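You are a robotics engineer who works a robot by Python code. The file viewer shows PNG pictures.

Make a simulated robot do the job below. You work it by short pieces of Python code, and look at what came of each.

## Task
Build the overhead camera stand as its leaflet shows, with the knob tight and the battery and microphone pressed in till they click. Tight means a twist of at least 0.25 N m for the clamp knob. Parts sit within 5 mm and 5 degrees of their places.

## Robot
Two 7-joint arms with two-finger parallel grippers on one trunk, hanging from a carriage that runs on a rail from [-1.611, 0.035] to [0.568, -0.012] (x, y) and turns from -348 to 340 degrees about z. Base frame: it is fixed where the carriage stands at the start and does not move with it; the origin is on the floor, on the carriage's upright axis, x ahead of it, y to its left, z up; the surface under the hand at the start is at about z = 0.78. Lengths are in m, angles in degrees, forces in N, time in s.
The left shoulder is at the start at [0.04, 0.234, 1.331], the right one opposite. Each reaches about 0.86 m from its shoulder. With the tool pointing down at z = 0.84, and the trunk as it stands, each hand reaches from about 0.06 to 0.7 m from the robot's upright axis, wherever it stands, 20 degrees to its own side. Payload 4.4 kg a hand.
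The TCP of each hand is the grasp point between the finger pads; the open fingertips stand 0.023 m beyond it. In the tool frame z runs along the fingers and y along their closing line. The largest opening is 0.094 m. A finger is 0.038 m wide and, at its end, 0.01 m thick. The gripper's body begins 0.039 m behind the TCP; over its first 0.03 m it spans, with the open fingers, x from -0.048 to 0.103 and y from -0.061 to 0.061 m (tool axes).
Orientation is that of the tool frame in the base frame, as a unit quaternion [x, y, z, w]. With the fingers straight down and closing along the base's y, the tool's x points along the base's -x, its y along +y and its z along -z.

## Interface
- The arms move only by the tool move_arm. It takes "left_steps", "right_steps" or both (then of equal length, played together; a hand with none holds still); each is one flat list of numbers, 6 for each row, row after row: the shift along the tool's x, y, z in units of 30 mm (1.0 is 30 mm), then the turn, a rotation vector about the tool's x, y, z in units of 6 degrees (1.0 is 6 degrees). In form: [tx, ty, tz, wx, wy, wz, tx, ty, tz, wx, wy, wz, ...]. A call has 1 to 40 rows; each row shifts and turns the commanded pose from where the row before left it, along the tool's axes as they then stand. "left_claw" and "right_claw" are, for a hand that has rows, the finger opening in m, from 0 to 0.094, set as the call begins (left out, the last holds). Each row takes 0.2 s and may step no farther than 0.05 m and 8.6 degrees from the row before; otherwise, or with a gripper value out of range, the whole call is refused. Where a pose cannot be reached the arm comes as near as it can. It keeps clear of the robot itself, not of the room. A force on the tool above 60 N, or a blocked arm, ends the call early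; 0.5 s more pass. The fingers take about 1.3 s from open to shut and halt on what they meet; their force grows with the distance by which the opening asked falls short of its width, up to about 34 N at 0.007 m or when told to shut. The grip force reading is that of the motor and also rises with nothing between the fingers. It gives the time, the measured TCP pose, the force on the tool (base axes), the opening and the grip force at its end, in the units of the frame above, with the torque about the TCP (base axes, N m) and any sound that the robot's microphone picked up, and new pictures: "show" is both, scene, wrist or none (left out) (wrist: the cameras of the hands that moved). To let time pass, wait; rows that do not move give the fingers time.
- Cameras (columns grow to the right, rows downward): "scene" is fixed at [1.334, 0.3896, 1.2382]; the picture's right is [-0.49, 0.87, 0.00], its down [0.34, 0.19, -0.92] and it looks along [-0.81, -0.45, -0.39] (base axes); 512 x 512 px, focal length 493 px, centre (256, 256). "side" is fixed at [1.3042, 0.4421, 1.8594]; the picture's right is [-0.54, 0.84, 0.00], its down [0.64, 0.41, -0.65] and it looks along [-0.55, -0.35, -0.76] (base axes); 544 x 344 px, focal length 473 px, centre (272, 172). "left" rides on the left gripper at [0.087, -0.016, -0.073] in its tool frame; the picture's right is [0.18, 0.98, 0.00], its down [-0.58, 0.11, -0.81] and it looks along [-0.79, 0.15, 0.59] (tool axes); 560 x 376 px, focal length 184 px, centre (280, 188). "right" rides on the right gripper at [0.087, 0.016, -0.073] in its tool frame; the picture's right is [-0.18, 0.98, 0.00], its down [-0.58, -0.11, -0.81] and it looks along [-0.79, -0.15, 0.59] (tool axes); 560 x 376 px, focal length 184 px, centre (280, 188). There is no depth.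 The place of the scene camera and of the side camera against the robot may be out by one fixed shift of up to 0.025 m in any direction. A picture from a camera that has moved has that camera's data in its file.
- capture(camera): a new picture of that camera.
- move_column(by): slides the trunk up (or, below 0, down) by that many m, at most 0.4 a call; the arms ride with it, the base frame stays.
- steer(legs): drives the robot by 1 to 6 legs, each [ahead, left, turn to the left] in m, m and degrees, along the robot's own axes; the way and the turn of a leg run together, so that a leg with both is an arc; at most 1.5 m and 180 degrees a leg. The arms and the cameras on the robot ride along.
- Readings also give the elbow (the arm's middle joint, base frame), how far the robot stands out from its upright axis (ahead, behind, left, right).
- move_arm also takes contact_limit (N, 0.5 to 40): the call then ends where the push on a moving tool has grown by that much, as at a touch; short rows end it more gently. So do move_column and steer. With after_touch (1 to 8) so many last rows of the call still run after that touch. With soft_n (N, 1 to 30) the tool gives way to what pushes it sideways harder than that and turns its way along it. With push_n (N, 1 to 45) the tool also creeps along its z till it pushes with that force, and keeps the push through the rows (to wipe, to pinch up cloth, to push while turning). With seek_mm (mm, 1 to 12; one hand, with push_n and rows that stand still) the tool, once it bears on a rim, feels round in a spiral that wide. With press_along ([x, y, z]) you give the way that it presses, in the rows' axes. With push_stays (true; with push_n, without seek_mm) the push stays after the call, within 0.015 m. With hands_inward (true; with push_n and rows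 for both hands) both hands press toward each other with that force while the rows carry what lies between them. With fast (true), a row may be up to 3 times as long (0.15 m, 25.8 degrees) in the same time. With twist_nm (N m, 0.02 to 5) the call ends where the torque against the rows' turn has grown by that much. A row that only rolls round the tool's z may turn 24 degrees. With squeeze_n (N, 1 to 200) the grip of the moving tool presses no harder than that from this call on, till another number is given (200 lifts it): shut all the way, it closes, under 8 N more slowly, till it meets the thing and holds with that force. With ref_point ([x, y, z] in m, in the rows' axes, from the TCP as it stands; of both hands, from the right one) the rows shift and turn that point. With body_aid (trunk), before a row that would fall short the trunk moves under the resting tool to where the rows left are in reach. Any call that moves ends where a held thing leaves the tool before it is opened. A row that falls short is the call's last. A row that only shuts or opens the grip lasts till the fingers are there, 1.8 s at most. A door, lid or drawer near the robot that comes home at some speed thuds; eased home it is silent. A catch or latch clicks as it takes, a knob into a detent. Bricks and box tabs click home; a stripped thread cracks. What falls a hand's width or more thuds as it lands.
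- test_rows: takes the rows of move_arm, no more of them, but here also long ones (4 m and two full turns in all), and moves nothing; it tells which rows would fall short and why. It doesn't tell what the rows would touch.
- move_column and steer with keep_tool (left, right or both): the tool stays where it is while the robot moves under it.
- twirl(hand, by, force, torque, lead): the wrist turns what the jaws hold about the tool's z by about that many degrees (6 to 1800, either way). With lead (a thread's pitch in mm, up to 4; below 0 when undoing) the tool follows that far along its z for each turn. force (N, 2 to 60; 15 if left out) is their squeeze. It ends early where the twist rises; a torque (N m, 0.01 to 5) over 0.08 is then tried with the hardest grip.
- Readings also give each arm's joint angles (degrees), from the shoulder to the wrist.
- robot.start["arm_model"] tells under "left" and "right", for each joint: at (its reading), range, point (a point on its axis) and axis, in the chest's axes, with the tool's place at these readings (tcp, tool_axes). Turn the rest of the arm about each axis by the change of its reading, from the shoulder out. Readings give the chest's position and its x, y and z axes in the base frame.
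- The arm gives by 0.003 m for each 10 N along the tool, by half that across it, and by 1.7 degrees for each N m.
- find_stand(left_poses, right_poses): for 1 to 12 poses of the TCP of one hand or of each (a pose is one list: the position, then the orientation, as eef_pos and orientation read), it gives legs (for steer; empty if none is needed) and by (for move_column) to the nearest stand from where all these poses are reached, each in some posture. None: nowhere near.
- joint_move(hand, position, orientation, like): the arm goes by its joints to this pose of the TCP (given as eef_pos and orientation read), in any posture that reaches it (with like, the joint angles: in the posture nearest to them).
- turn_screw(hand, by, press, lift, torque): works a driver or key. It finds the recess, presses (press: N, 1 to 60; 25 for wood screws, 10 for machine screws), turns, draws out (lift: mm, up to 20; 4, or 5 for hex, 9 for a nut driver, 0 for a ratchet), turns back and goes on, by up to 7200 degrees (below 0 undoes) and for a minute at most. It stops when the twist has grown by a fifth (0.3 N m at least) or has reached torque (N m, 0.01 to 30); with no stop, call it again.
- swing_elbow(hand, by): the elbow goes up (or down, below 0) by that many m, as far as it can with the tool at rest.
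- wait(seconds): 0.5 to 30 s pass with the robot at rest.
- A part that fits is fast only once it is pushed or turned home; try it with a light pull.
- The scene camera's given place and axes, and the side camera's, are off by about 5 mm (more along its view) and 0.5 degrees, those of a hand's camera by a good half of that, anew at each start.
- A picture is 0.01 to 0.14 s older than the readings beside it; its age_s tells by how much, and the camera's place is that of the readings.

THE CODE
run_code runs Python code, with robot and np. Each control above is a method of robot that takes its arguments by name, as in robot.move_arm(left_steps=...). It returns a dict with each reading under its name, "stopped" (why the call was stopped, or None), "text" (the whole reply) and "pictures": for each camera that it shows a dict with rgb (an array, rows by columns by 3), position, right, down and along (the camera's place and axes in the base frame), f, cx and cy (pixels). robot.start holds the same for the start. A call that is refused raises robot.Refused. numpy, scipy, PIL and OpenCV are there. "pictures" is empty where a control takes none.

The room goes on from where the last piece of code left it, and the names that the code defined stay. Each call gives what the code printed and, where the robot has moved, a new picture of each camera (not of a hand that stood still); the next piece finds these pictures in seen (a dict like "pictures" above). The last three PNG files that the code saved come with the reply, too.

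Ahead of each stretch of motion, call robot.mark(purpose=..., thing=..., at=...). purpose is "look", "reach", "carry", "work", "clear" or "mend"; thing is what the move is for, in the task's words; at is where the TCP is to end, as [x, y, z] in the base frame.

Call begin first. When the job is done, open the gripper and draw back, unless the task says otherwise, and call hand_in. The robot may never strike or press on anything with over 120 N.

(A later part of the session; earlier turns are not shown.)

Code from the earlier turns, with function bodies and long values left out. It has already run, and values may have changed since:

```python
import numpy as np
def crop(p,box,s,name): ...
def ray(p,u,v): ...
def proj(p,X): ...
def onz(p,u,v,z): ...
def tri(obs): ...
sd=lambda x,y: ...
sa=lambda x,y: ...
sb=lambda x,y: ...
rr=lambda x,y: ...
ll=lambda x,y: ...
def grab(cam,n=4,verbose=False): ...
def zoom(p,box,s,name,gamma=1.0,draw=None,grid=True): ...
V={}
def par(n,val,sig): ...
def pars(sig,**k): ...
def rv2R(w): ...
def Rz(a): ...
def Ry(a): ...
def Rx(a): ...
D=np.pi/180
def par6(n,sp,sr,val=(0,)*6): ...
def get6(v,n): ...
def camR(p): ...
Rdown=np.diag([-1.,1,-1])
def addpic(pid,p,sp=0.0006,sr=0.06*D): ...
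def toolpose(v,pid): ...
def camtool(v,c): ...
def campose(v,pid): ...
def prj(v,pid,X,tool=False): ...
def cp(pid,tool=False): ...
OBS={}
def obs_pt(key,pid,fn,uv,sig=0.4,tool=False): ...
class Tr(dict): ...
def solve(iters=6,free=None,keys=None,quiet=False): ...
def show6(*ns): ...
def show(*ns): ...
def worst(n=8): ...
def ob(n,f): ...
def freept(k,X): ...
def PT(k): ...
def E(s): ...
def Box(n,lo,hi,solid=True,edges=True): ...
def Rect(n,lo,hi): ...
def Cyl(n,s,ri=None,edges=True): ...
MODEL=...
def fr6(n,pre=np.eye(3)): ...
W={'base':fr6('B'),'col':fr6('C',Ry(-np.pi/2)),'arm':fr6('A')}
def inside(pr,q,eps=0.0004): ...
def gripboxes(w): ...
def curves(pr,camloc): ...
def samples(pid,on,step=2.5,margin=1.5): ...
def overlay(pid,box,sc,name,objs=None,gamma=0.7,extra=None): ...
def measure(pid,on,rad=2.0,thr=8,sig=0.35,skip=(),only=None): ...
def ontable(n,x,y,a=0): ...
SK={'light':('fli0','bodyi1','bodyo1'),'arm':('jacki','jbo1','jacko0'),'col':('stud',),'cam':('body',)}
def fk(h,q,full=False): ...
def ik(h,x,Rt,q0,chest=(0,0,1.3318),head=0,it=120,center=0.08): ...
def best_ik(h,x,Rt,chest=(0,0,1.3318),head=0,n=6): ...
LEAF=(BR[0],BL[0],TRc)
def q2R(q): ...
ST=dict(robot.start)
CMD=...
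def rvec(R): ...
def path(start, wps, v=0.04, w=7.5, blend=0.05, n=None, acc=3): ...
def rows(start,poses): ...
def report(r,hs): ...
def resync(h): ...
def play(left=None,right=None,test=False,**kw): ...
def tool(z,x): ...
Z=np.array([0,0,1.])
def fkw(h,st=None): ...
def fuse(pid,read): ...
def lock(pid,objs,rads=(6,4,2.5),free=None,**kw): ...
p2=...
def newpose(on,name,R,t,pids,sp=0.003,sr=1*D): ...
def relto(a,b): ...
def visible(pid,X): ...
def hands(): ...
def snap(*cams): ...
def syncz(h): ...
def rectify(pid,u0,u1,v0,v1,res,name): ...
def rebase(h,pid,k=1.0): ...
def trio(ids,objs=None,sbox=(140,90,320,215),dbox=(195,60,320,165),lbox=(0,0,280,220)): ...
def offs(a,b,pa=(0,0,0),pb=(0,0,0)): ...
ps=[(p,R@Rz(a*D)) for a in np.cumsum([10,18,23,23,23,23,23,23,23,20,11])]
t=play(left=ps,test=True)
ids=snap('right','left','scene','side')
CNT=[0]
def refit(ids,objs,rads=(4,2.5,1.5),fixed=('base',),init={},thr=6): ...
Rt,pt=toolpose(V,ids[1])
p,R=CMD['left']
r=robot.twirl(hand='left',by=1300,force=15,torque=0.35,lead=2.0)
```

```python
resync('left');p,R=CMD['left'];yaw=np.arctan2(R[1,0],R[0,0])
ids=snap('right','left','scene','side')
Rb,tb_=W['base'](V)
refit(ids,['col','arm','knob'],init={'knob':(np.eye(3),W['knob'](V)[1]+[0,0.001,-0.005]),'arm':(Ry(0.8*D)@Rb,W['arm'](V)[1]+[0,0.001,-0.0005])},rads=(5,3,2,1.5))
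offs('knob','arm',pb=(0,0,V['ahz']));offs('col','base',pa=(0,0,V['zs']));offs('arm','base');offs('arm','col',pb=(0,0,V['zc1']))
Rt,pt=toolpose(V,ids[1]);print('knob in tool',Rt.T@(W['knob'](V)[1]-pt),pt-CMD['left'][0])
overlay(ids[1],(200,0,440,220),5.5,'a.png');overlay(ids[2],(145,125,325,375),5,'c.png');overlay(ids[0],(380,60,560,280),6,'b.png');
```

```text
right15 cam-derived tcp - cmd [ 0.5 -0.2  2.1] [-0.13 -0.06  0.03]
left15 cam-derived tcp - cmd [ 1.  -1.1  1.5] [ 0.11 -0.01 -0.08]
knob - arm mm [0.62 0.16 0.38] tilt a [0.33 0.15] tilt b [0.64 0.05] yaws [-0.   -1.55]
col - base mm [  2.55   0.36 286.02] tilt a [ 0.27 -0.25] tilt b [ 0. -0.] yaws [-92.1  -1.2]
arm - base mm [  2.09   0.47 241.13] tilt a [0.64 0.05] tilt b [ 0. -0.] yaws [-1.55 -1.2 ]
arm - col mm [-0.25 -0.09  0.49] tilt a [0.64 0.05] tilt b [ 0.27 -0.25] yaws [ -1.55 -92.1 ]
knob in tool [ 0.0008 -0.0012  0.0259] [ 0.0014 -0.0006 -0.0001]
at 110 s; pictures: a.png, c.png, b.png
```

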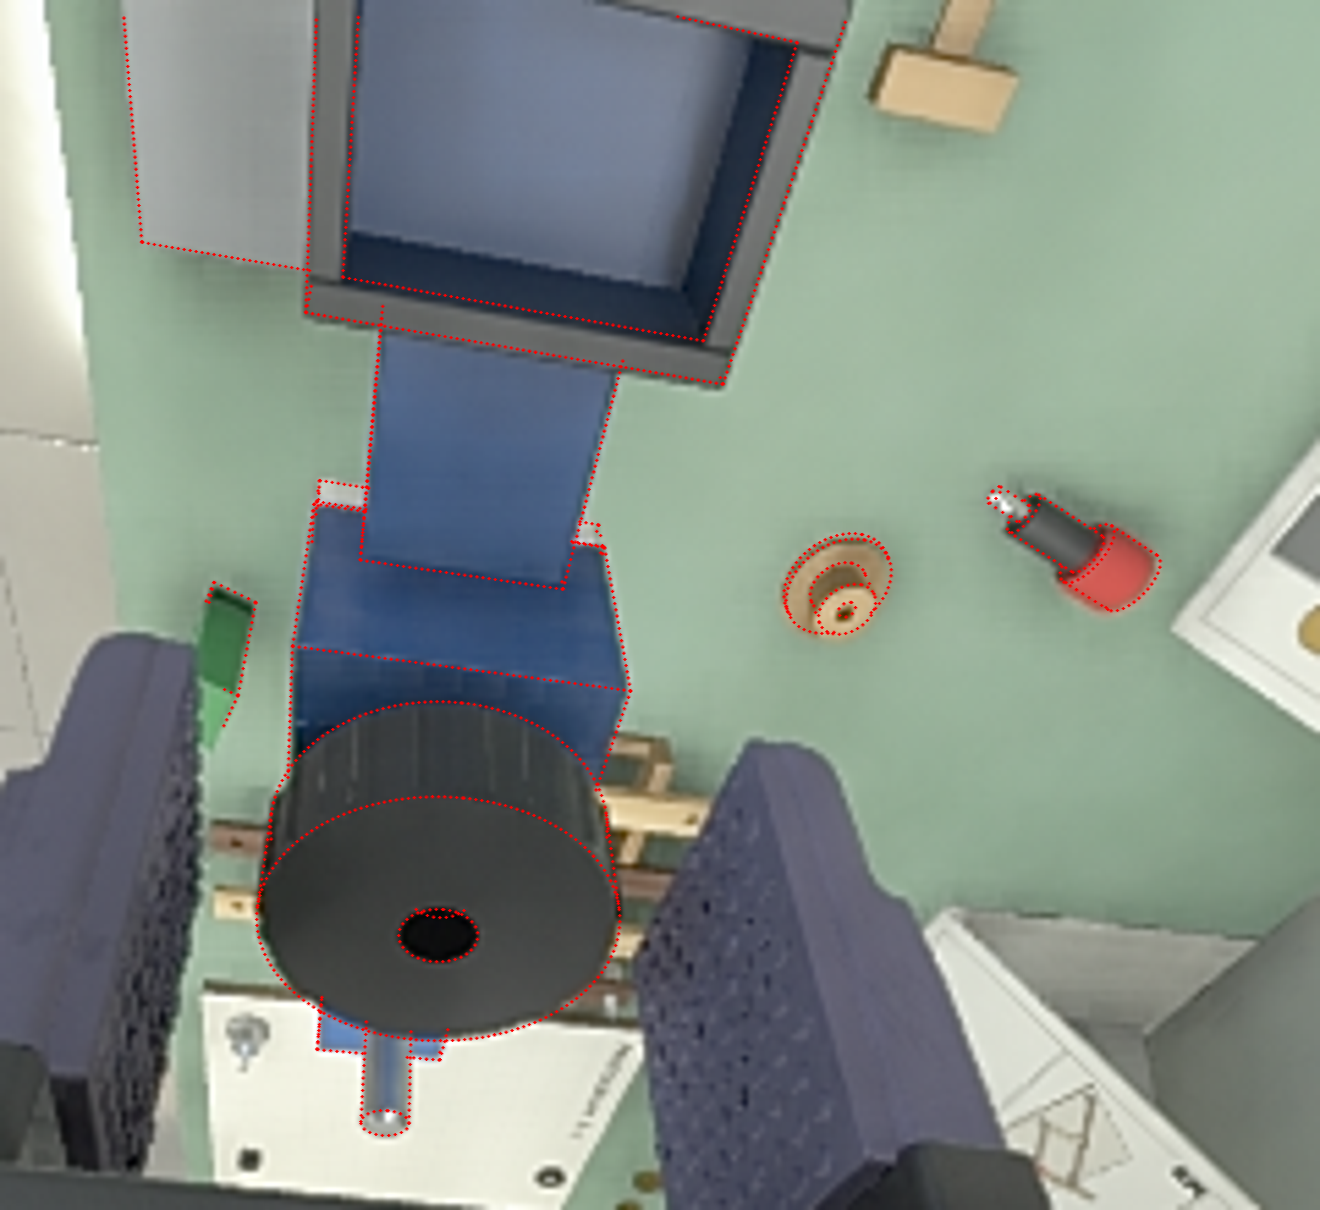

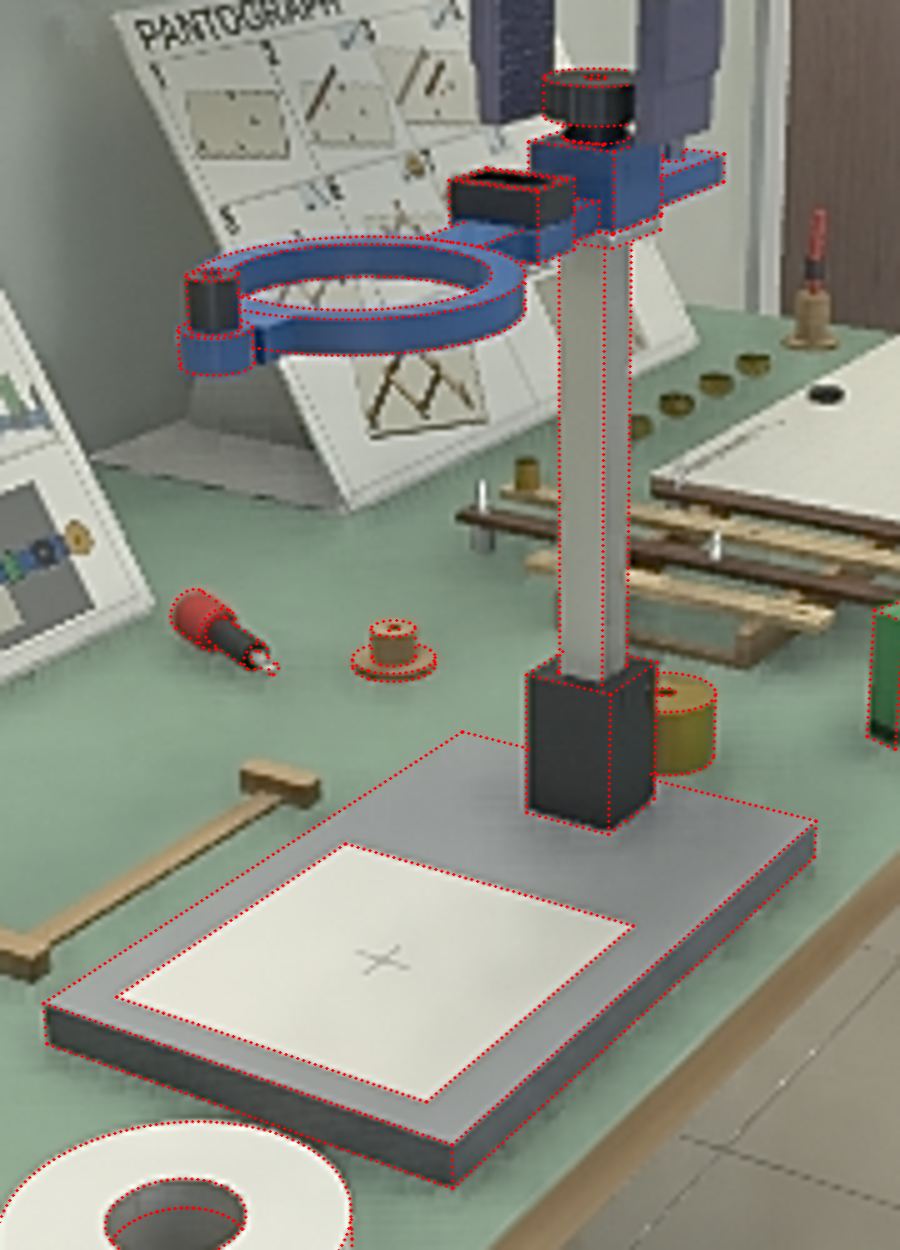

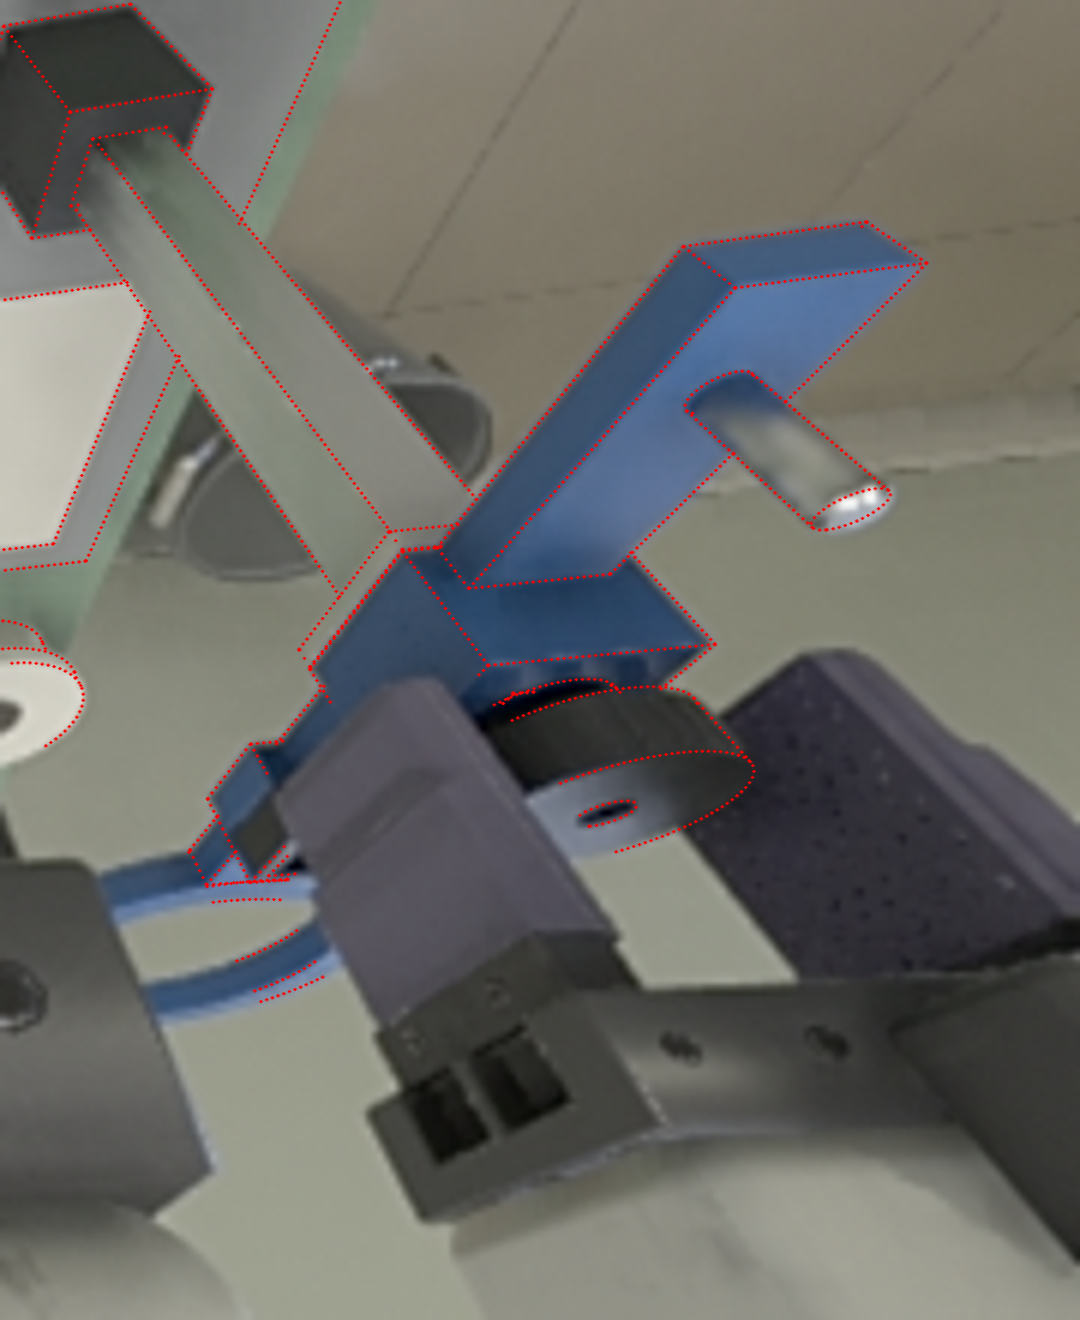

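```python
def sim(h,poses,q0=None,chest=None,head=0.0,start=None):
    q=np.array(ST[h+'_joint angles'] if q0 is None else q0,float);chest=np.array(ST['chest position'] if chest is None else chest);out=[]
    for p,R in poses:
        q,e,m,el=ik(h,p,R,q,chest,head,it=8,center=0);out.append((q.copy(),e,m,el))
    return out
def simrep(h,poses,**k):
    o=sim(h,poses,**k);print(h,'end q',np.round(o[-1][0]),'el',o[-1][3],'min el y',round(min(a[3][1] for a in o),3),'min el z',round(min(a[3][2] for a in o),3),'min margin',round(min(a[2] for a in o)),'max err',round(max(a[1] for a in o),4));return o
# replay of the earlier moves, to see how good the prediction is
simrep('right',path((np.array([0.5399,-0.0304,1.0659]),Rdown),[(np.array([0.54,-0.03,1.13]),Rdown),(np.array([0.428,-0.2274,1.1249]),Rdown)]),q0=[48.9,11.4,-60.8,79.4,46.6,-97.3,55.4]);print('real [43.4, 47.5, -58.2, 117.8, 60.8, -98.2, 59.5] [0.2377, -0.4927, 1.2538]')
simrep('right',p2,q0=[49.1,9.6,-60.1,38.3,48.9,-70.7,26.0],chest=(0,0,1.3315));print('real [23.7, 6.0, -14.1, 79.4, 98.5, -76.0, 101.5] [0.2162, -0.2669, 1.0024]')
def sdist(Q,skip=()):
    best=np.full(len(Q),9.);who=np.array(['']*len(Q),object)
    for on,fr in W.items():
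        if on in skip: continue
        Ro,to=fr(V);q=(Q-to)@Ro
        for pr in MODEL[on]:
            if not pr['solid']: continue
            if pr['t']=='box': dd=np.maximum(pr['lo'](V)-q,q-pr['hi'](V))
            else:
                cx,cy,r_,z0,z1=pr['p'](V);dd=np.stack([np.hypot(q[:,0]-cx,q[:,1]-cy)-r_,np.maximum(z0-q[:,2],q[:,2]-z1)],1)
            dd=np.linalg.norm(np.maximum(dd,0),axis=1)+np.minimum(dd.max(1),0);m=dd<best;best[m]=dd[m];who[m]=on+'.'+pr['n']
    br,bl,tr=LEAF;eu=(bl-br)/np.linalg.norm(bl-br);ev=(tr-br)/np.linalg.norm(tr-br);q=(Q-br)@np.stack([eu,ev,np.cross(eu,ev)],1)
    ex={'leaflet':np.linalg.norm(np.maximum(np.maximum([0,0,-.002]-q,q-[0.42,0.3,.002]),0),axis=1),'leaflet2':np.linalg.norm(np.maximum(np.maximum([-0.6,0,-.01]-q,q-[-0.175,0.3,.01]),0),axis=1),'leaflet3':np.linalg.norm(np.maximum(np.maximum([0.48,0,-.01]-q,q-[0.92,0.3,.01]),0),axis=1),'wall':Q[:,1]+0.555,
     'panto':np.linalg.norm(np.maximum(np.maximum([-0.1,-0.27,0.78]-Q,Q-[0.335,0.06,0.82]),0),axis=1),'cutter':np.linalg.norm(np.maximum(np.maximum([0.995,-0.07,0.78]-Q,Q-[1.03,-0.035,0.872]),0),axis=1),'cradle':np.linalg.norm(np.maximum(np.maximum([0.555,-0.19,0.78]-Q,Q-[0.74,-0.145,0.792]),0),axis=1)}
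    for n,dd in ex.items():
        m=dd<best;best[m]=dd[m];who[m]=n
    return best,who
def gridbox(lo,hi,s=0.008): return np.stack(np.meshgrid(*[np.linspace(a,b,max(2,int((b-a)/s)+1)) for a,b in zip(lo,hi)]),-1).reshape(-1,3)
def handpts(h,w):
    g=w/2;cy=0.016*(1 if h=='right' else -1)
    return {'fingers':np.vstack([gridbox([-.019,g,-.04],[.019,g+.01,.023],.005),gridbox([-.019,-g-.01,-.04],[.019,-g,.023],.005),gridbox([-.019,g,-.05],[.019,g+.015,.002]),gridbox([-.019,-g-.015,-.05],[.019,-g,.002])]),
     'body':np.vstack([gridbox([-.028,-.048,-.1],[.028,.048,-.039]),gridbox([-.048,-.016,-.08],[-.026,.016,-.039])]),'camera':gridbox([.072,cy-.022,-.1],[.11,cy+.022,-.06])}
def clear(h,poses,w,skip=(),**k):
    o=simrep(h,poses,**k);hp=handpts(h,w);res={}
    for i,((p,R),a) in enumerate(zip(poses,o)):
        wr_=p-R[:,2]*0.162;parts={n:(x@R.T+p,0) for n,x in hp.items()}
        parts['wrist']=(wr_[None],0.056);parts['forearm']=(wr_+np.linspace(0.15,0.85,8)[:,None]*(a[3]-wr_),0.047);parts['elbow']=(a[3][None],0.068)
        for n,(Q,r_) in parts.items():
            dd,who=sdist(Q,skip);j=dd.argmin()
            if n not in res or dd[j]-r_<res[n][0]: res[n]=(dd[j]-r_,who[j],i)
    print('   ',{n:(round(float(a)*1e3),b,c) for n,(a,b,c) in res.items()});return o
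rebase('left',ids[1]);rebase('right',ids[0])
tw=W['cwt'](V)[1];Rt20=Ry(-20*D)@Rdown;Rw=Rz(40*D)@Rt20;gw=tw+Z*0.032;print(Rw[:,2])
pr=path(CMD['right'],[(gw-Rw[:,2]*0.10+[0,-0.03,0],Rw),(gw-Rw[:,2]*0.045,Rw)])
clear('right',pr+[(gw,Rw)],0.066,skip=('cwt',))
Rtb,tt=W['bat'](V);Rbat=tool(-Z,Rtb[:,1]);gb=tt+Z*0.052;print(Rbat[:,0])
p,R=CMD['left']
pl=path(CMD['left'],[(p+Z*0.04,R),(np.array([0.47,0.11,1.125]),Rz(-100*D)@Rdown),(np.array([0.385,0.13,0.99]),Rbat)],blend=0.02,w=8)
clear('left',pl,0.0566)
play(left=pl,right=pr,test=True);
```

```text
right end q [  37.   44.  -50.  118.   58. -104.   56.] el [ 0.2277 -0.4788  1.2272] min el y -0.479 min el z 1.211 min margin 8 max err 0.0
real [43.4, 47.5, -58.2, 117.8, 60.8, -98.2, 59.5] [0.2377, -0.4927, 1.2538]
right end q [ 24.   6. -14.  79.  99. -76. 101.] el [ 0.218  -0.2672  1.0022] min el y -0.323 min el z 1.002 min margin 16 max err 0.0
real [23.7, 6.0, -14.1, 79.4, 98.5, -76.0, 101.5] [0.2162, -0.2669, 1.0024]
[ 0.262   0.2198 -0.9397]
right end q [ 25.  14. -66.  66.  26. -49.  13.] el [ 0.2074 -0.2948  1.111 ] min el y -0.46 min el z 1.111 min margin 8 max err 0.0
    {'fingers': (10, 'base.plate', 12), 'body': (39, 'base.sock', 12), 'camera': (11, 'panto', 12), 'wrist': (35, 'arm.tail', 11), 'forearm': (78, 'arm.tail', 12), 'elbow': (27, 'wall', 0)}
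[-0.9243  0.3818  0.    ]
left end q [  18.   25.  -47.  108.   31. -101.   29.] el [0.1693 0.3733 1.1174] min el y 0.25 min el z 1.117 min margin 9 max err 0.0
    {'fingers': (8, 'knob.k', 0), 'body': (50, 'knob.k', 0), 'camera': (88, 'knob.k', 0), 'wrist': (117, 'knob.k', 0), 'forearm': (129, 'knob.k', 0), 'elbow': (282, 'arm.pin', 0)}
25 rows: every row is in reach
at 110 s; pictures: scene, side
```

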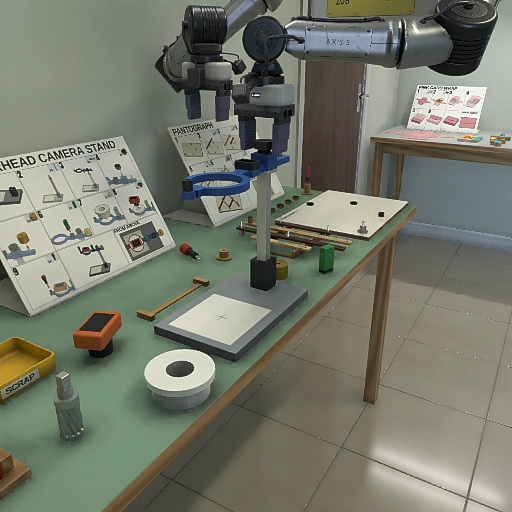

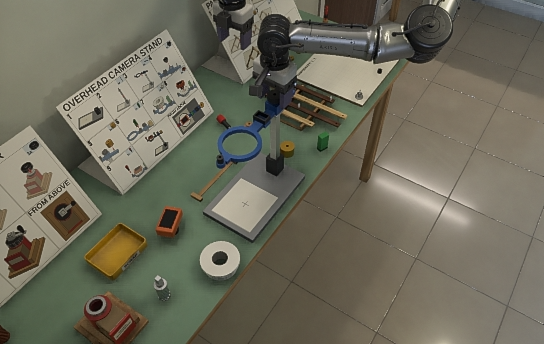

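```python
Rw=Rz(45*D)@Rt20
pr=path(CMD['right'],[(np.array([0.43,-0.16,1.03]),Rdown@rv2R(rvec(Rdown.T@Rw)*0.35)),(gw-Rw[:,2]*0.10+[0,-0.025,0],Rw),(gw-Rw[:,2]*0.045,Rw)],n=len(pl)-6)
o=clear('right',pr+[(gw,Rw)],0.064,skip=('cwt',));print([round(a[3][1],3) for a in o])
robot.mark(purpose='reach',thing='counterweight',at=gw.tolist())
r=play(left=pl,right=pr)
ids=snap('right','left')
lock(ids[0],['cwt','base'],(6,3,1.5));print(toolpose(V,ids[0])[1]-CMD['right'][0])
overlay(ids[0],(0,0,560,240),2.8,'a.png');
```

```text
right end q [ 26.  14. -67.  66.  29. -48.   8.] el [ 0.2122 -0.2976  1.114 ] min el y -0.46 min el z 1.114 min margin 7 max err 0.0
    {'fingers': (9, 'base.plate', 19), 'body': (36, 'base.sock', 19), 'camera': (11, 'panto', 19), 'wrist': (35, 'arm.tail', 18), 'forearm': (77, 'arm.tail', 19), 'elbow': (27, 'wall', 0)}
[np.float64(-0.46), np.float64(-0.457), np.float64(-0.451), np.float64(-0.445), np.float64(-0.438), np.float64(-0.431), np.float64(-0.426), np.float64(-0.421), np.float64(-0.416), np.float64(-0.412), np.float64(-0.407), np.float64(-0.402), np.float64(-0.396), np.float64(-0.387), np.float64(-0.376), np.float64(-0.361), np.float64(-0.346), np.float64(-0.336), np.float64(-0.333), np.float64(-0.298)]
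t 115.6 stopped None chest [-0.0006, 0.0002, 1.4414] {"left joints allow a turn about the tool's z of": [250.0, -190.0], "right joints allow a turn about the tool's z of": [170.0, -260.0], 'stops so far': 1}
left [0.3824 0.1307 0.9901] err mm [-2.6  0.7  0.1] deg [-0.2   0.16 -0.29] F [-0.7, -0.2, -0.3] T [-0.02, 0.0, 0.0] w 0.0566 gf 0.0 q [24.5, 30.1, -56.8, 108.9, 37.2, -96.2, 35.7] el [0.1964, 0.401, 1.1407]
right [ 0.4343 -0.056   0.8547] err mm [-1.4 -2.2  0.1] deg [ 0.   -0.04 -0.26] F [-0.5, 0.4, 0.5] T [-0.01, 0.02, -0.01] w 0.0619 gf 0.0 q [25.4, 20.0, -67.1, 79.7, 27.9, -55.0, 12.2] el [0.2059, -0.3343, 1.1147]
right16 cam-derived tcp - cmd [-1.5 -0.5  0.6] [-0.02 -0.03 -0.24]
left16 cam-derived tcp - cmd [-2.2 -0.   1.1] [-0.22  0.14 -0.29]
[-0.0005 -0.0018 -0.0005]
at 116 s; pictures: scene, right, left, side, a.png
```

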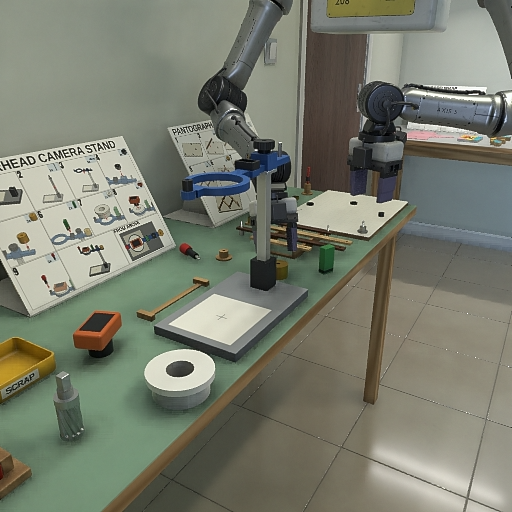

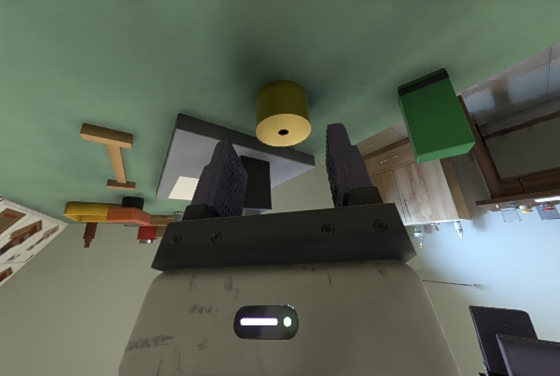

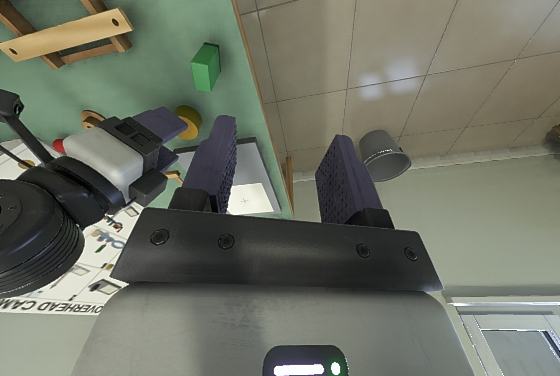

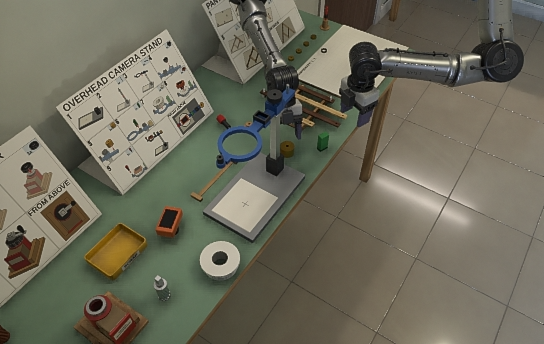

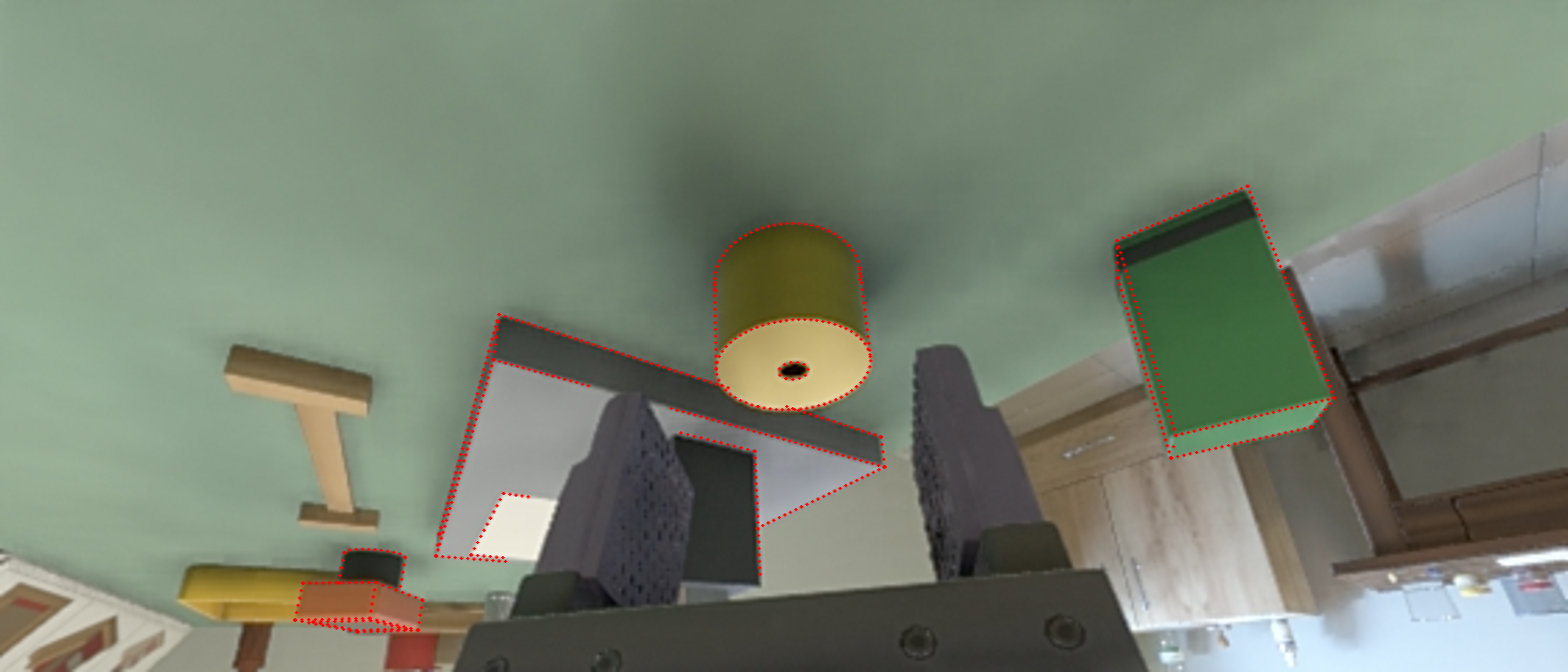

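```python
measure(ids[0],'bat',1.5,skip=SK['bat']);lock(ids[1],['bat','base','cwt'],(4,2,1.5));solve(3)
rebase('right',ids[0]);rebase('left',ids[1])
tw=W['cwt'](V)[1];gw=tw+Z*0.032-Rz(45*D)@[0.003,0,0]
r=play(right=path(CMD['right'],[(gw,Rw)],v=0.025))
if not r['stopped']:
    r=play(right=[CMD['right']],right_claw=0.0)
Ra,ta_=W['arm'](V);pin=ta_+Ra@[V['apx'],0,V['apz']+0.001];print(pin)
Rwp=Ra@Rt20;hw=Rw.T@(tw-gw);hov=pin+Ra[:,2]*0.006-Rwp@hw
ps=path(CMD['right'],[(gw-Rw[:,2]*0.045,Rw),(np.array([0.435,-0.115,0.92]),Rw),(np.array([0.46,-0.105,1.13]),Rz(10*D)@Rt20),(hov+Z*0.012,Rwp),(hov,Rwp)])
o=clear('right',ps,0.044,skip=('cwt',));print(np.array([a[3][1] for a in o]),np.array([a[0][5] for a in o]))
print('cw clearance',min(sdist(np.array([p+R@hw+Z*0.015]),('cwt',))[0][0] for p,R in ps[:-3])-0.027)
t=play(right=ps,test=True)
```

```text
rms 0.71 n 25343 its 3
t 116.7 stopped None chest [-0.0005, 0.0001, 1.4414] {"right joints allow a turn about the tool's z of": [160.0, -250.0], 'stops so far': 1}
right [ 0.4439 -0.0445  0.8108] err mm [-0.1  0.4 -1.7] deg [ 0.   -0.04 -0.26] F [0.4, -0.3, 0.3] T [0.0, 0.01, 0.0] w 0.0619 gf 0.0 q [25.7, 14.6, -67.6, 67.0, 28.5, -47.8, 8.7] el [0.2096, -0.2995, 1.1126]
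t 118.4 stopped None chest [-0.0005, 0.0001, 1.4414] {'left_mean force': [-0.11, -0.07, 0.3], 'right_mean force': [0.12, 0.06, 0.0], "right joints allow a turn about the tool's z of": [160.0, -250.0], 'stops so far': 1}
right [ 0.4439 -0.0443  0.811 ] err mm [-0.1  0.6 -1.5] deg [-0.1  -0.09 -0.28] F [-0.2, 0.3, 0.1] T [-0.02, 0.0, -0.02] w 0.044 gf 33.9 q [25.7, 14.6, -67.6, 67.0, 28.5, -47.8, 8.7] el [0.2096, -0.2995, 1.1126]
[ 0.4814 -0.0272  1.0783]
right end q [  37.   13.  -54.  106.   22. -106.   60.] el [ 0.2764 -0.2938  1.1559] min el y -0.408 min el z 1.115 min margin 8 max err 0.0
    {'fingers': (21, 'base.plate', 0), 'body': (38, 'arm.tail', 6), 'camera': (18, 'panto', 0), 'wrist': (39, 'arm.tail', 1), 'forearm': (80, 'arm.tail', 0), 'elbow': (52, 'leaflet2', 4)}
[-0.3069 -0.323  -0.3488 -0.3794 -0.4004 -0.4079 -0.4068 -0.402  -0.3937 -0.3768 -0.3437 -0.3081 -0.2934 -0.2938] [ -48.7928  -51.9597  -56.0324  -59.3103  -63.4675  -69.6335  -77.0071  -84.6257  -92.4452  -99.684  -104.5351 -106.6642 -106.5692 -105.6846]
cw clearance 0.02819397057963514
14 rows: every row is in reach
at 118 s; pictures: scene, right, side
```

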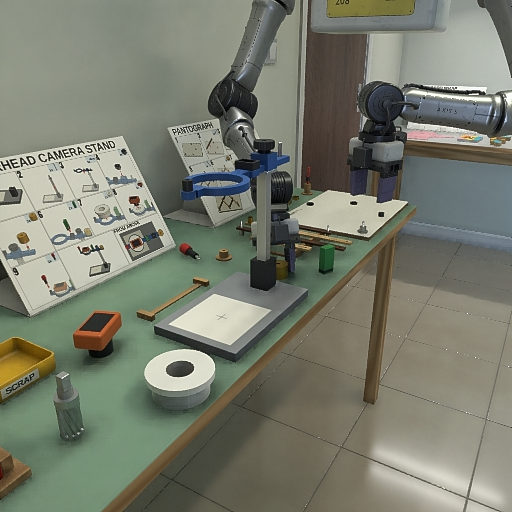

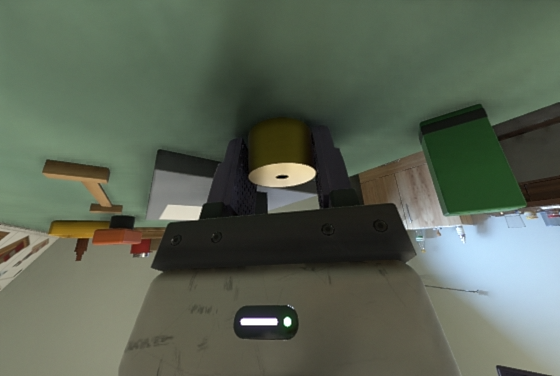

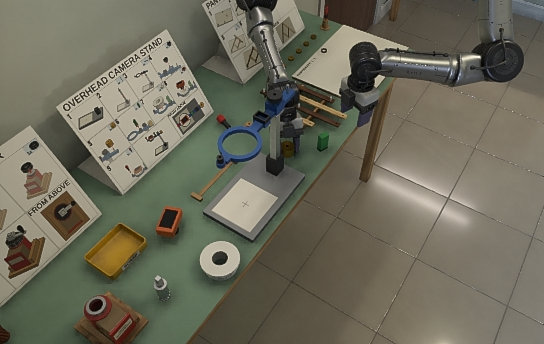

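```python
ids=snap('right');lock(ids[0],['cwt','base','bat'],(5,3,1.5));Rt,pt=toolpose(V,ids[0]);hw=Rt.T@(tw-pt);hw[1]=0;hRw=Rt.T;print(hw,pt-CMD['right'][0])
hov=pin+Ra[:,2]*0.006-Rwp@hw
ps=path(CMD['right'],[(gw-Rw[:,2]*0.045,Rw),(np.array([0.435,-0.115,0.92]),Rw),(np.array([0.46,-0.105,1.13]),Rz(10*D)@Rt20),(hov+Z*0.012,Rwp),(hov,Rwp)],v=0.036)
robot.mark(purpose='carry',thing='counterweight',at=(hov-Z*0.034).tolist())
r=play(right=ps)
ids=snap('right','scene','side')
p,R=CMD['right']
newpose('cwt','W1_',R@hRw,p+R@hw,ids)
lock(ids[0],['base','arm','col'],(4,2.5,1.5))
Rt,pt=toolpose(V,ids[0])
refit(ids,['cwt'],fixed=('base','arm','col'),init={'cwt':(Rt@hRw,pt+Rt@hw)},rads=(2.5,1.5))
d=offs('cwt','arm',pb=(V['apx'],0,V['apz']+0.001))
Rt,pt=toolpose(V,ids[0]);print('in tool',Rt.T@(W['cwt'](V)[1]-pt),pt-CMD['right'][0])
overlay(ids[0],(170,20,400,240),5.5,'a.png');overlay(ids[1],(235,105,315,185),12,'c.png');
```

```text
right17 cam-derived tcp - cmd [ 0.3  0.4 -0.1] [-0.13  0.01 -0.19]
[0.0073 0.     0.0311] [-0.0012  0.0004 -0.0002]
t 122.1 stopped None chest [-0.0006, 0.0001, 1.4421] {"right joints allow a turn about the tool's z of": [110.0, -290.0], 'stops so far': 1}
right [ 0.4796 -0.0256  1.1167] err mm [1.5 1.5 0.6] deg [-0.28  0.03 -0.02] F [0.1, -0.4, -4.1] T [-0.01, 0.01, 0.03] w 0.044 gf 34.0 q [37.0, 12.8, -54.6, 106.1, 22.0, -105.8, 59.9] el [0.2764, -0.2942, 1.1564]
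right18 cam-derived tcp - cmd [1.6 2.  1.7] [-0.38 -0.11  0.07]
cwt - arm mm [1.65 0.76 5.76] tilt a [0.36 0.37] tilt b [0.64 0.02] yaws [-46.05  -1.54]
in tool [ 0.0077 -0.0004  0.0308] [ 0.0021  0.0013 -0.0004]
at 122 s; pictures: scene, right, side, a.png, c.png
```

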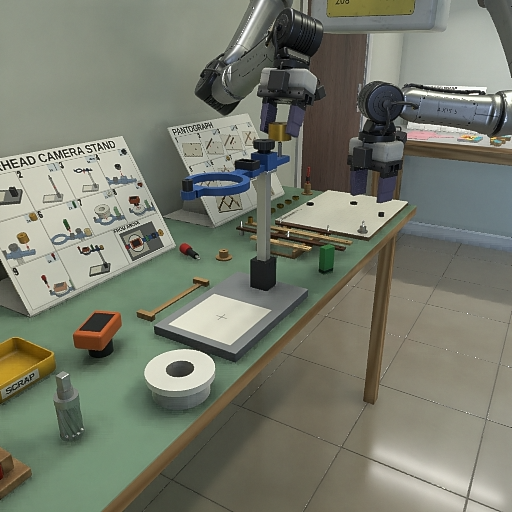

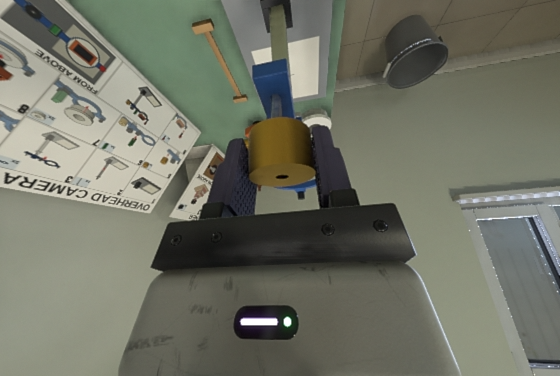

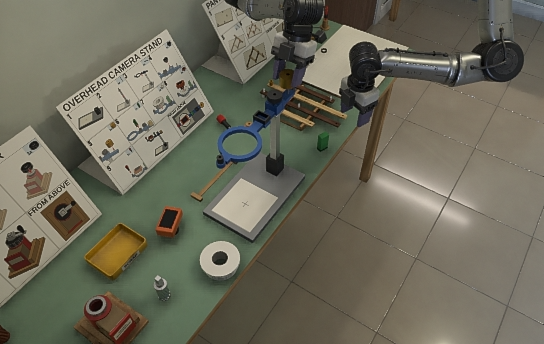

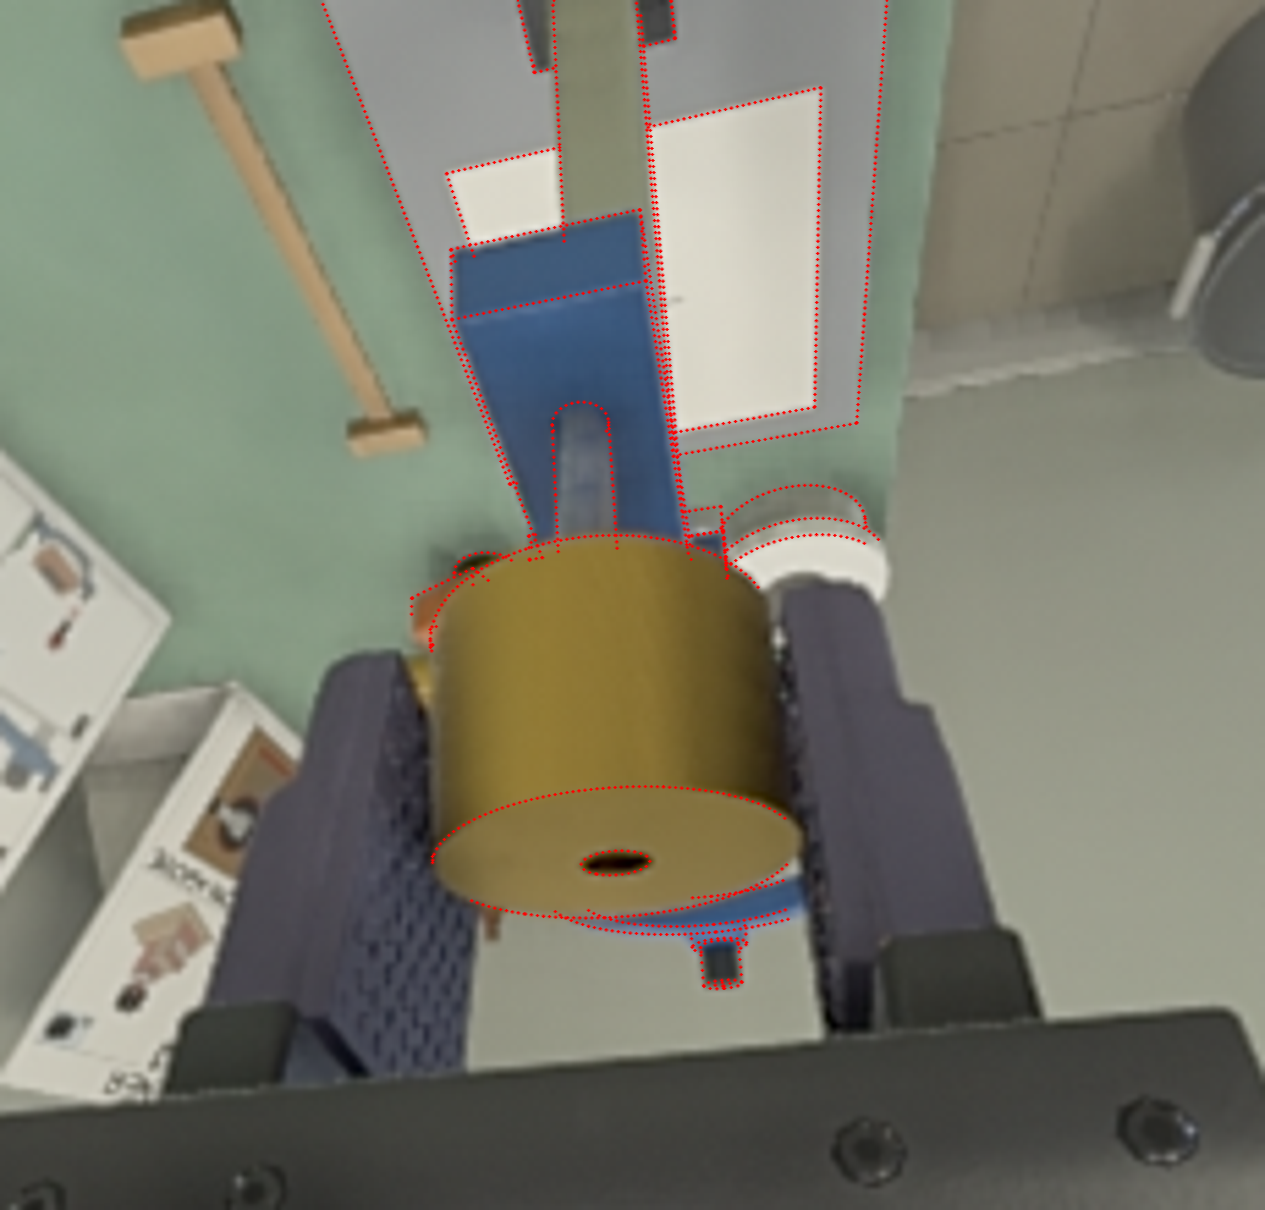

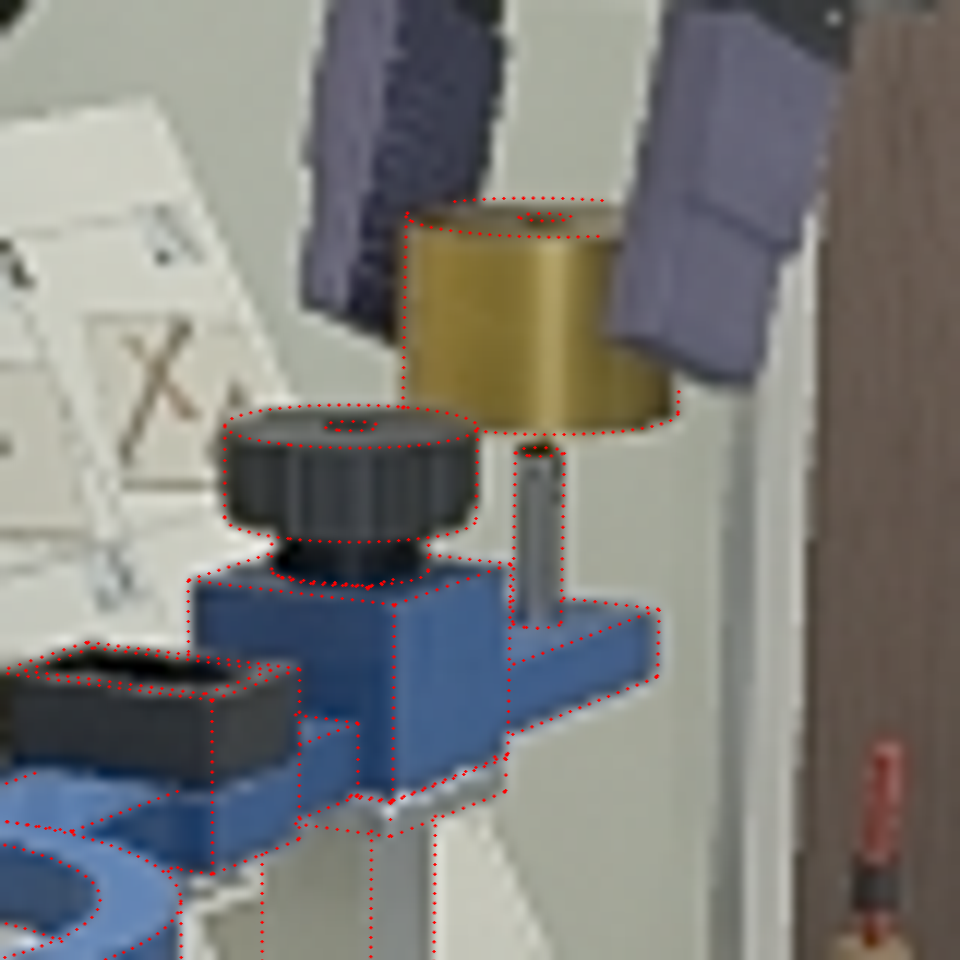

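```python
p,R=CMD['right'];foot=W['cwt'](V)[1];dR=Rx(0.3*D)@Ry(0.15*D);R2=dR@R;p2_=foot+dR@(p-foot)-[0.0015,0.0008,0];ax=Ra[:,2];zr=ST['right_eef_pos'][2]
ps=[(p2_-ax*s,R2) for s in [0.002,0.004,0.006,0.008,0.011,0.015,0.02,0.025,0.029,0.032,0.034,0.036,0.038]]
r=play(right=ps,contact_limit=6);syncz('right');print('down',p[2]-CMD['right'][0][2],zr-CMD['right'][0][2])
```

```text
t 125.3 stopped stopped in row 13 (right hand): the force on the tool changed by as much as was asked; the commanded pose now lies on the row's line, as far along as the tool got chest [-0.0006, 0.0001, 1.442] {"right joints allow a turn about the tool's z of": [120.0, -290.0], 'stops so far': 1, 'stopped in row 13 (right hand)': "the force on the tool changed by as much as was asked; the commanded pose now lies on the row's line, as far along as the tool got"}
right [ 0.4765 -0.0289  1.0823] err mm [ 0.3 -0.8  4.2] deg [-0.14  0.1   0.17] F [0.0, -0.3, -2.0] T [-0.03, -0.01, 0.01] w 0.044 gf 33.2 q [34.9, 14.0, -56.4, 103.9, 21.0, -100.9, 60.3] el [0.2669, -0.2961, 1.149]
down 0.03375754636492534 0.034399999999999986
at 125 s; pictures: scene, right, side
```

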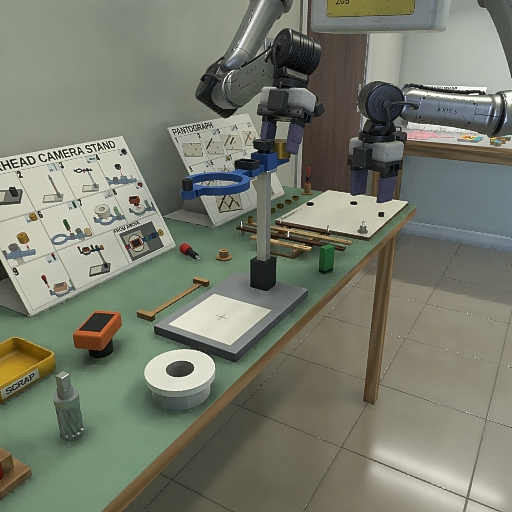

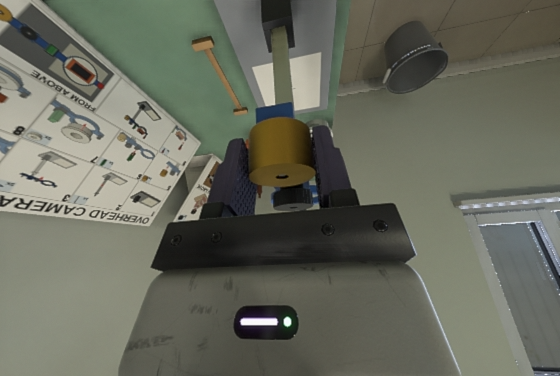

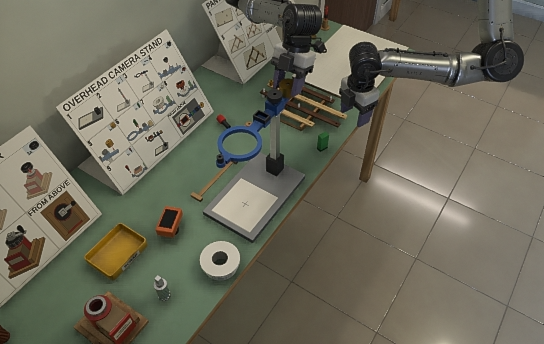

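```python
Ra,ta_=W['arm'](V);newpose('cwt','W2_',Ra,ta_+Ra@[V['apx'],0,V['at']],[])
p,R=CMD['right'];stand=np.array([0.55,-0.195,1.08])
pr=path(CMD['right'],[(p+[0,0,0.042],R),(p+[0.02,-0.09,0.04],Ry(-12*D)@Rdown),(stand,Rdown)],blend=0.02,v=0.035)
o=clear('right',pr,0.064)
Rtb,tt=W['bat'](V);Rbat=tool(-Z,Rtb[:,1]);gb=tt+Z*0.05
pl=path(CMD['left'],[(gb+Z*0.075,Rbat),(gb+Z*0.045,Rbat)],n=len(pr))
clear('left',pl+[(gb,Rbat)],0.04,skip=('bat',))
t=play(left=pl,right=pr,test=True)
if 'every row' in t['text'] and min(a[3][1] for a in o)>-0.41:
    robot.mark(purpose='clear',thing='counterweight',at=stand.tolist())
    r=play(right=[CMD['right']],right_claw=0.064)
    robot.mark(purpose='reach',thing='battery',at=gb.tolist())
    r=play(left=pl,right=pr,left_claw=0.04)
    ids=snap('right','left','scene','side')
    lock(ids[1],['bat','base'],(6,3,1.5));print(toolpose(V,ids[1])[1]-CMD['left'][0])
    overlay(ids[1],(0,0,560,240),2.8,'a.png');overlay(ids[0],(340,0,560,280),4.5,'b.png');
```

```text
right end q [  41.   26.  -44.   88.   45. -102.   38.] el [ 0.2825 -0.3766  1.1934] min el y -0.377 min el z 1.15 min margin 9 max err 0.0
    {'fingers': (9, 'cwt.w', 0), 'body': (41, 'cwt.w', 0), 'camera': (82, 'cwt.w', 0), 'wrist': (109, 'cwt.w', 0), 'forearm': (116, 'cwt.w', 0), 'elbow': (102, 'leaflet2', 5)}
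left end q [ 22.  13. -65.  75.  26. -75.  33.] el [0.1903 0.2884 1.1021] min el y 0.288 min el z 1.102 min margin 19 max err 0.0
    {'fingers': (10, 'panto', 10), 'body': (50, 'panto', 10), 'camera': (71, 'panto', 10), 'wrist': (48, 'arm.tail', 9), 'forearm': (102, 'arm.tail', 9), 'elbow': (295, 'panto', 10)}
10 rows: every row is in reach
t 126.2 stopped None chest [-0.0005, 0.0001, 1.4421] {'left_mean force': [-0.21, 0.3, -0.07], 'right_mean force': [-0.12, 0.04, -0.84], "right joints allow a turn about the tool's z of": [120.0, -290.0], 'stops so far': 1}
right [ 0.4764 -0.0289  1.0823] err mm [ 0.2 -0.8  0. ] deg [-0.14  0.1   0.17] F [-0.3, -0.1, 0.3] T [-0.02, 0.02, 0.0] w 0.0637 gf 0.0 q [34.9, 14.0, -56.4, 103.9, 20.9, -100.9, 60.3] el [0.2669, -0.2961, 1.149]
t 128.8 stopped None chest [-0.0006, -0.0, 1.442] {"left joints allow a turn about the tool's z of": [250.0, -160.0], "right joints allow a turn about the tool's z of": [160.0, -220.0], 'stops so far': 1}
left [0.3729 0.0403 0.8739] err mm [-1.1 -0.8 -1.6] deg [-0.07  0.25 -0.37] F [-0.4, 1.0, 0.0] T [0.03, -0.04, 0.0] w 0.0398 gf 0.0 q [22.2, 15.1, -63.7, 85.1, 26.9, -82.8, 35.0] el [0.1944, 0.306, 1.1055]
right [ 0.5496 -0.1938  1.0795] err mm [-0.4  1.2 -0.5] deg [-0.11 -0.11 -0.  ] F [-0.1, -0.4, 0.0] T [0.01, 0.0, 0.01] w 0.0637 gf 0.0 q [40.1, 25.0, -42.4, 87.8, 43.7, -103.3, 37.7] el [0.2807, -0.3737, 1.1914]
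right19 cam-derived tcp - cmd [-0.6  2.1  2.1] [-0.03 -0.12 -0.  ]
left19 cam-derived tcp - cmd [-1.  -0.4 -0.6] [-0.13  0.19 -0.29]
[-0.0012 -0.0002 -0.0001]
at 129 s; pictures: scene, right, left, side, a.png, b.png
```

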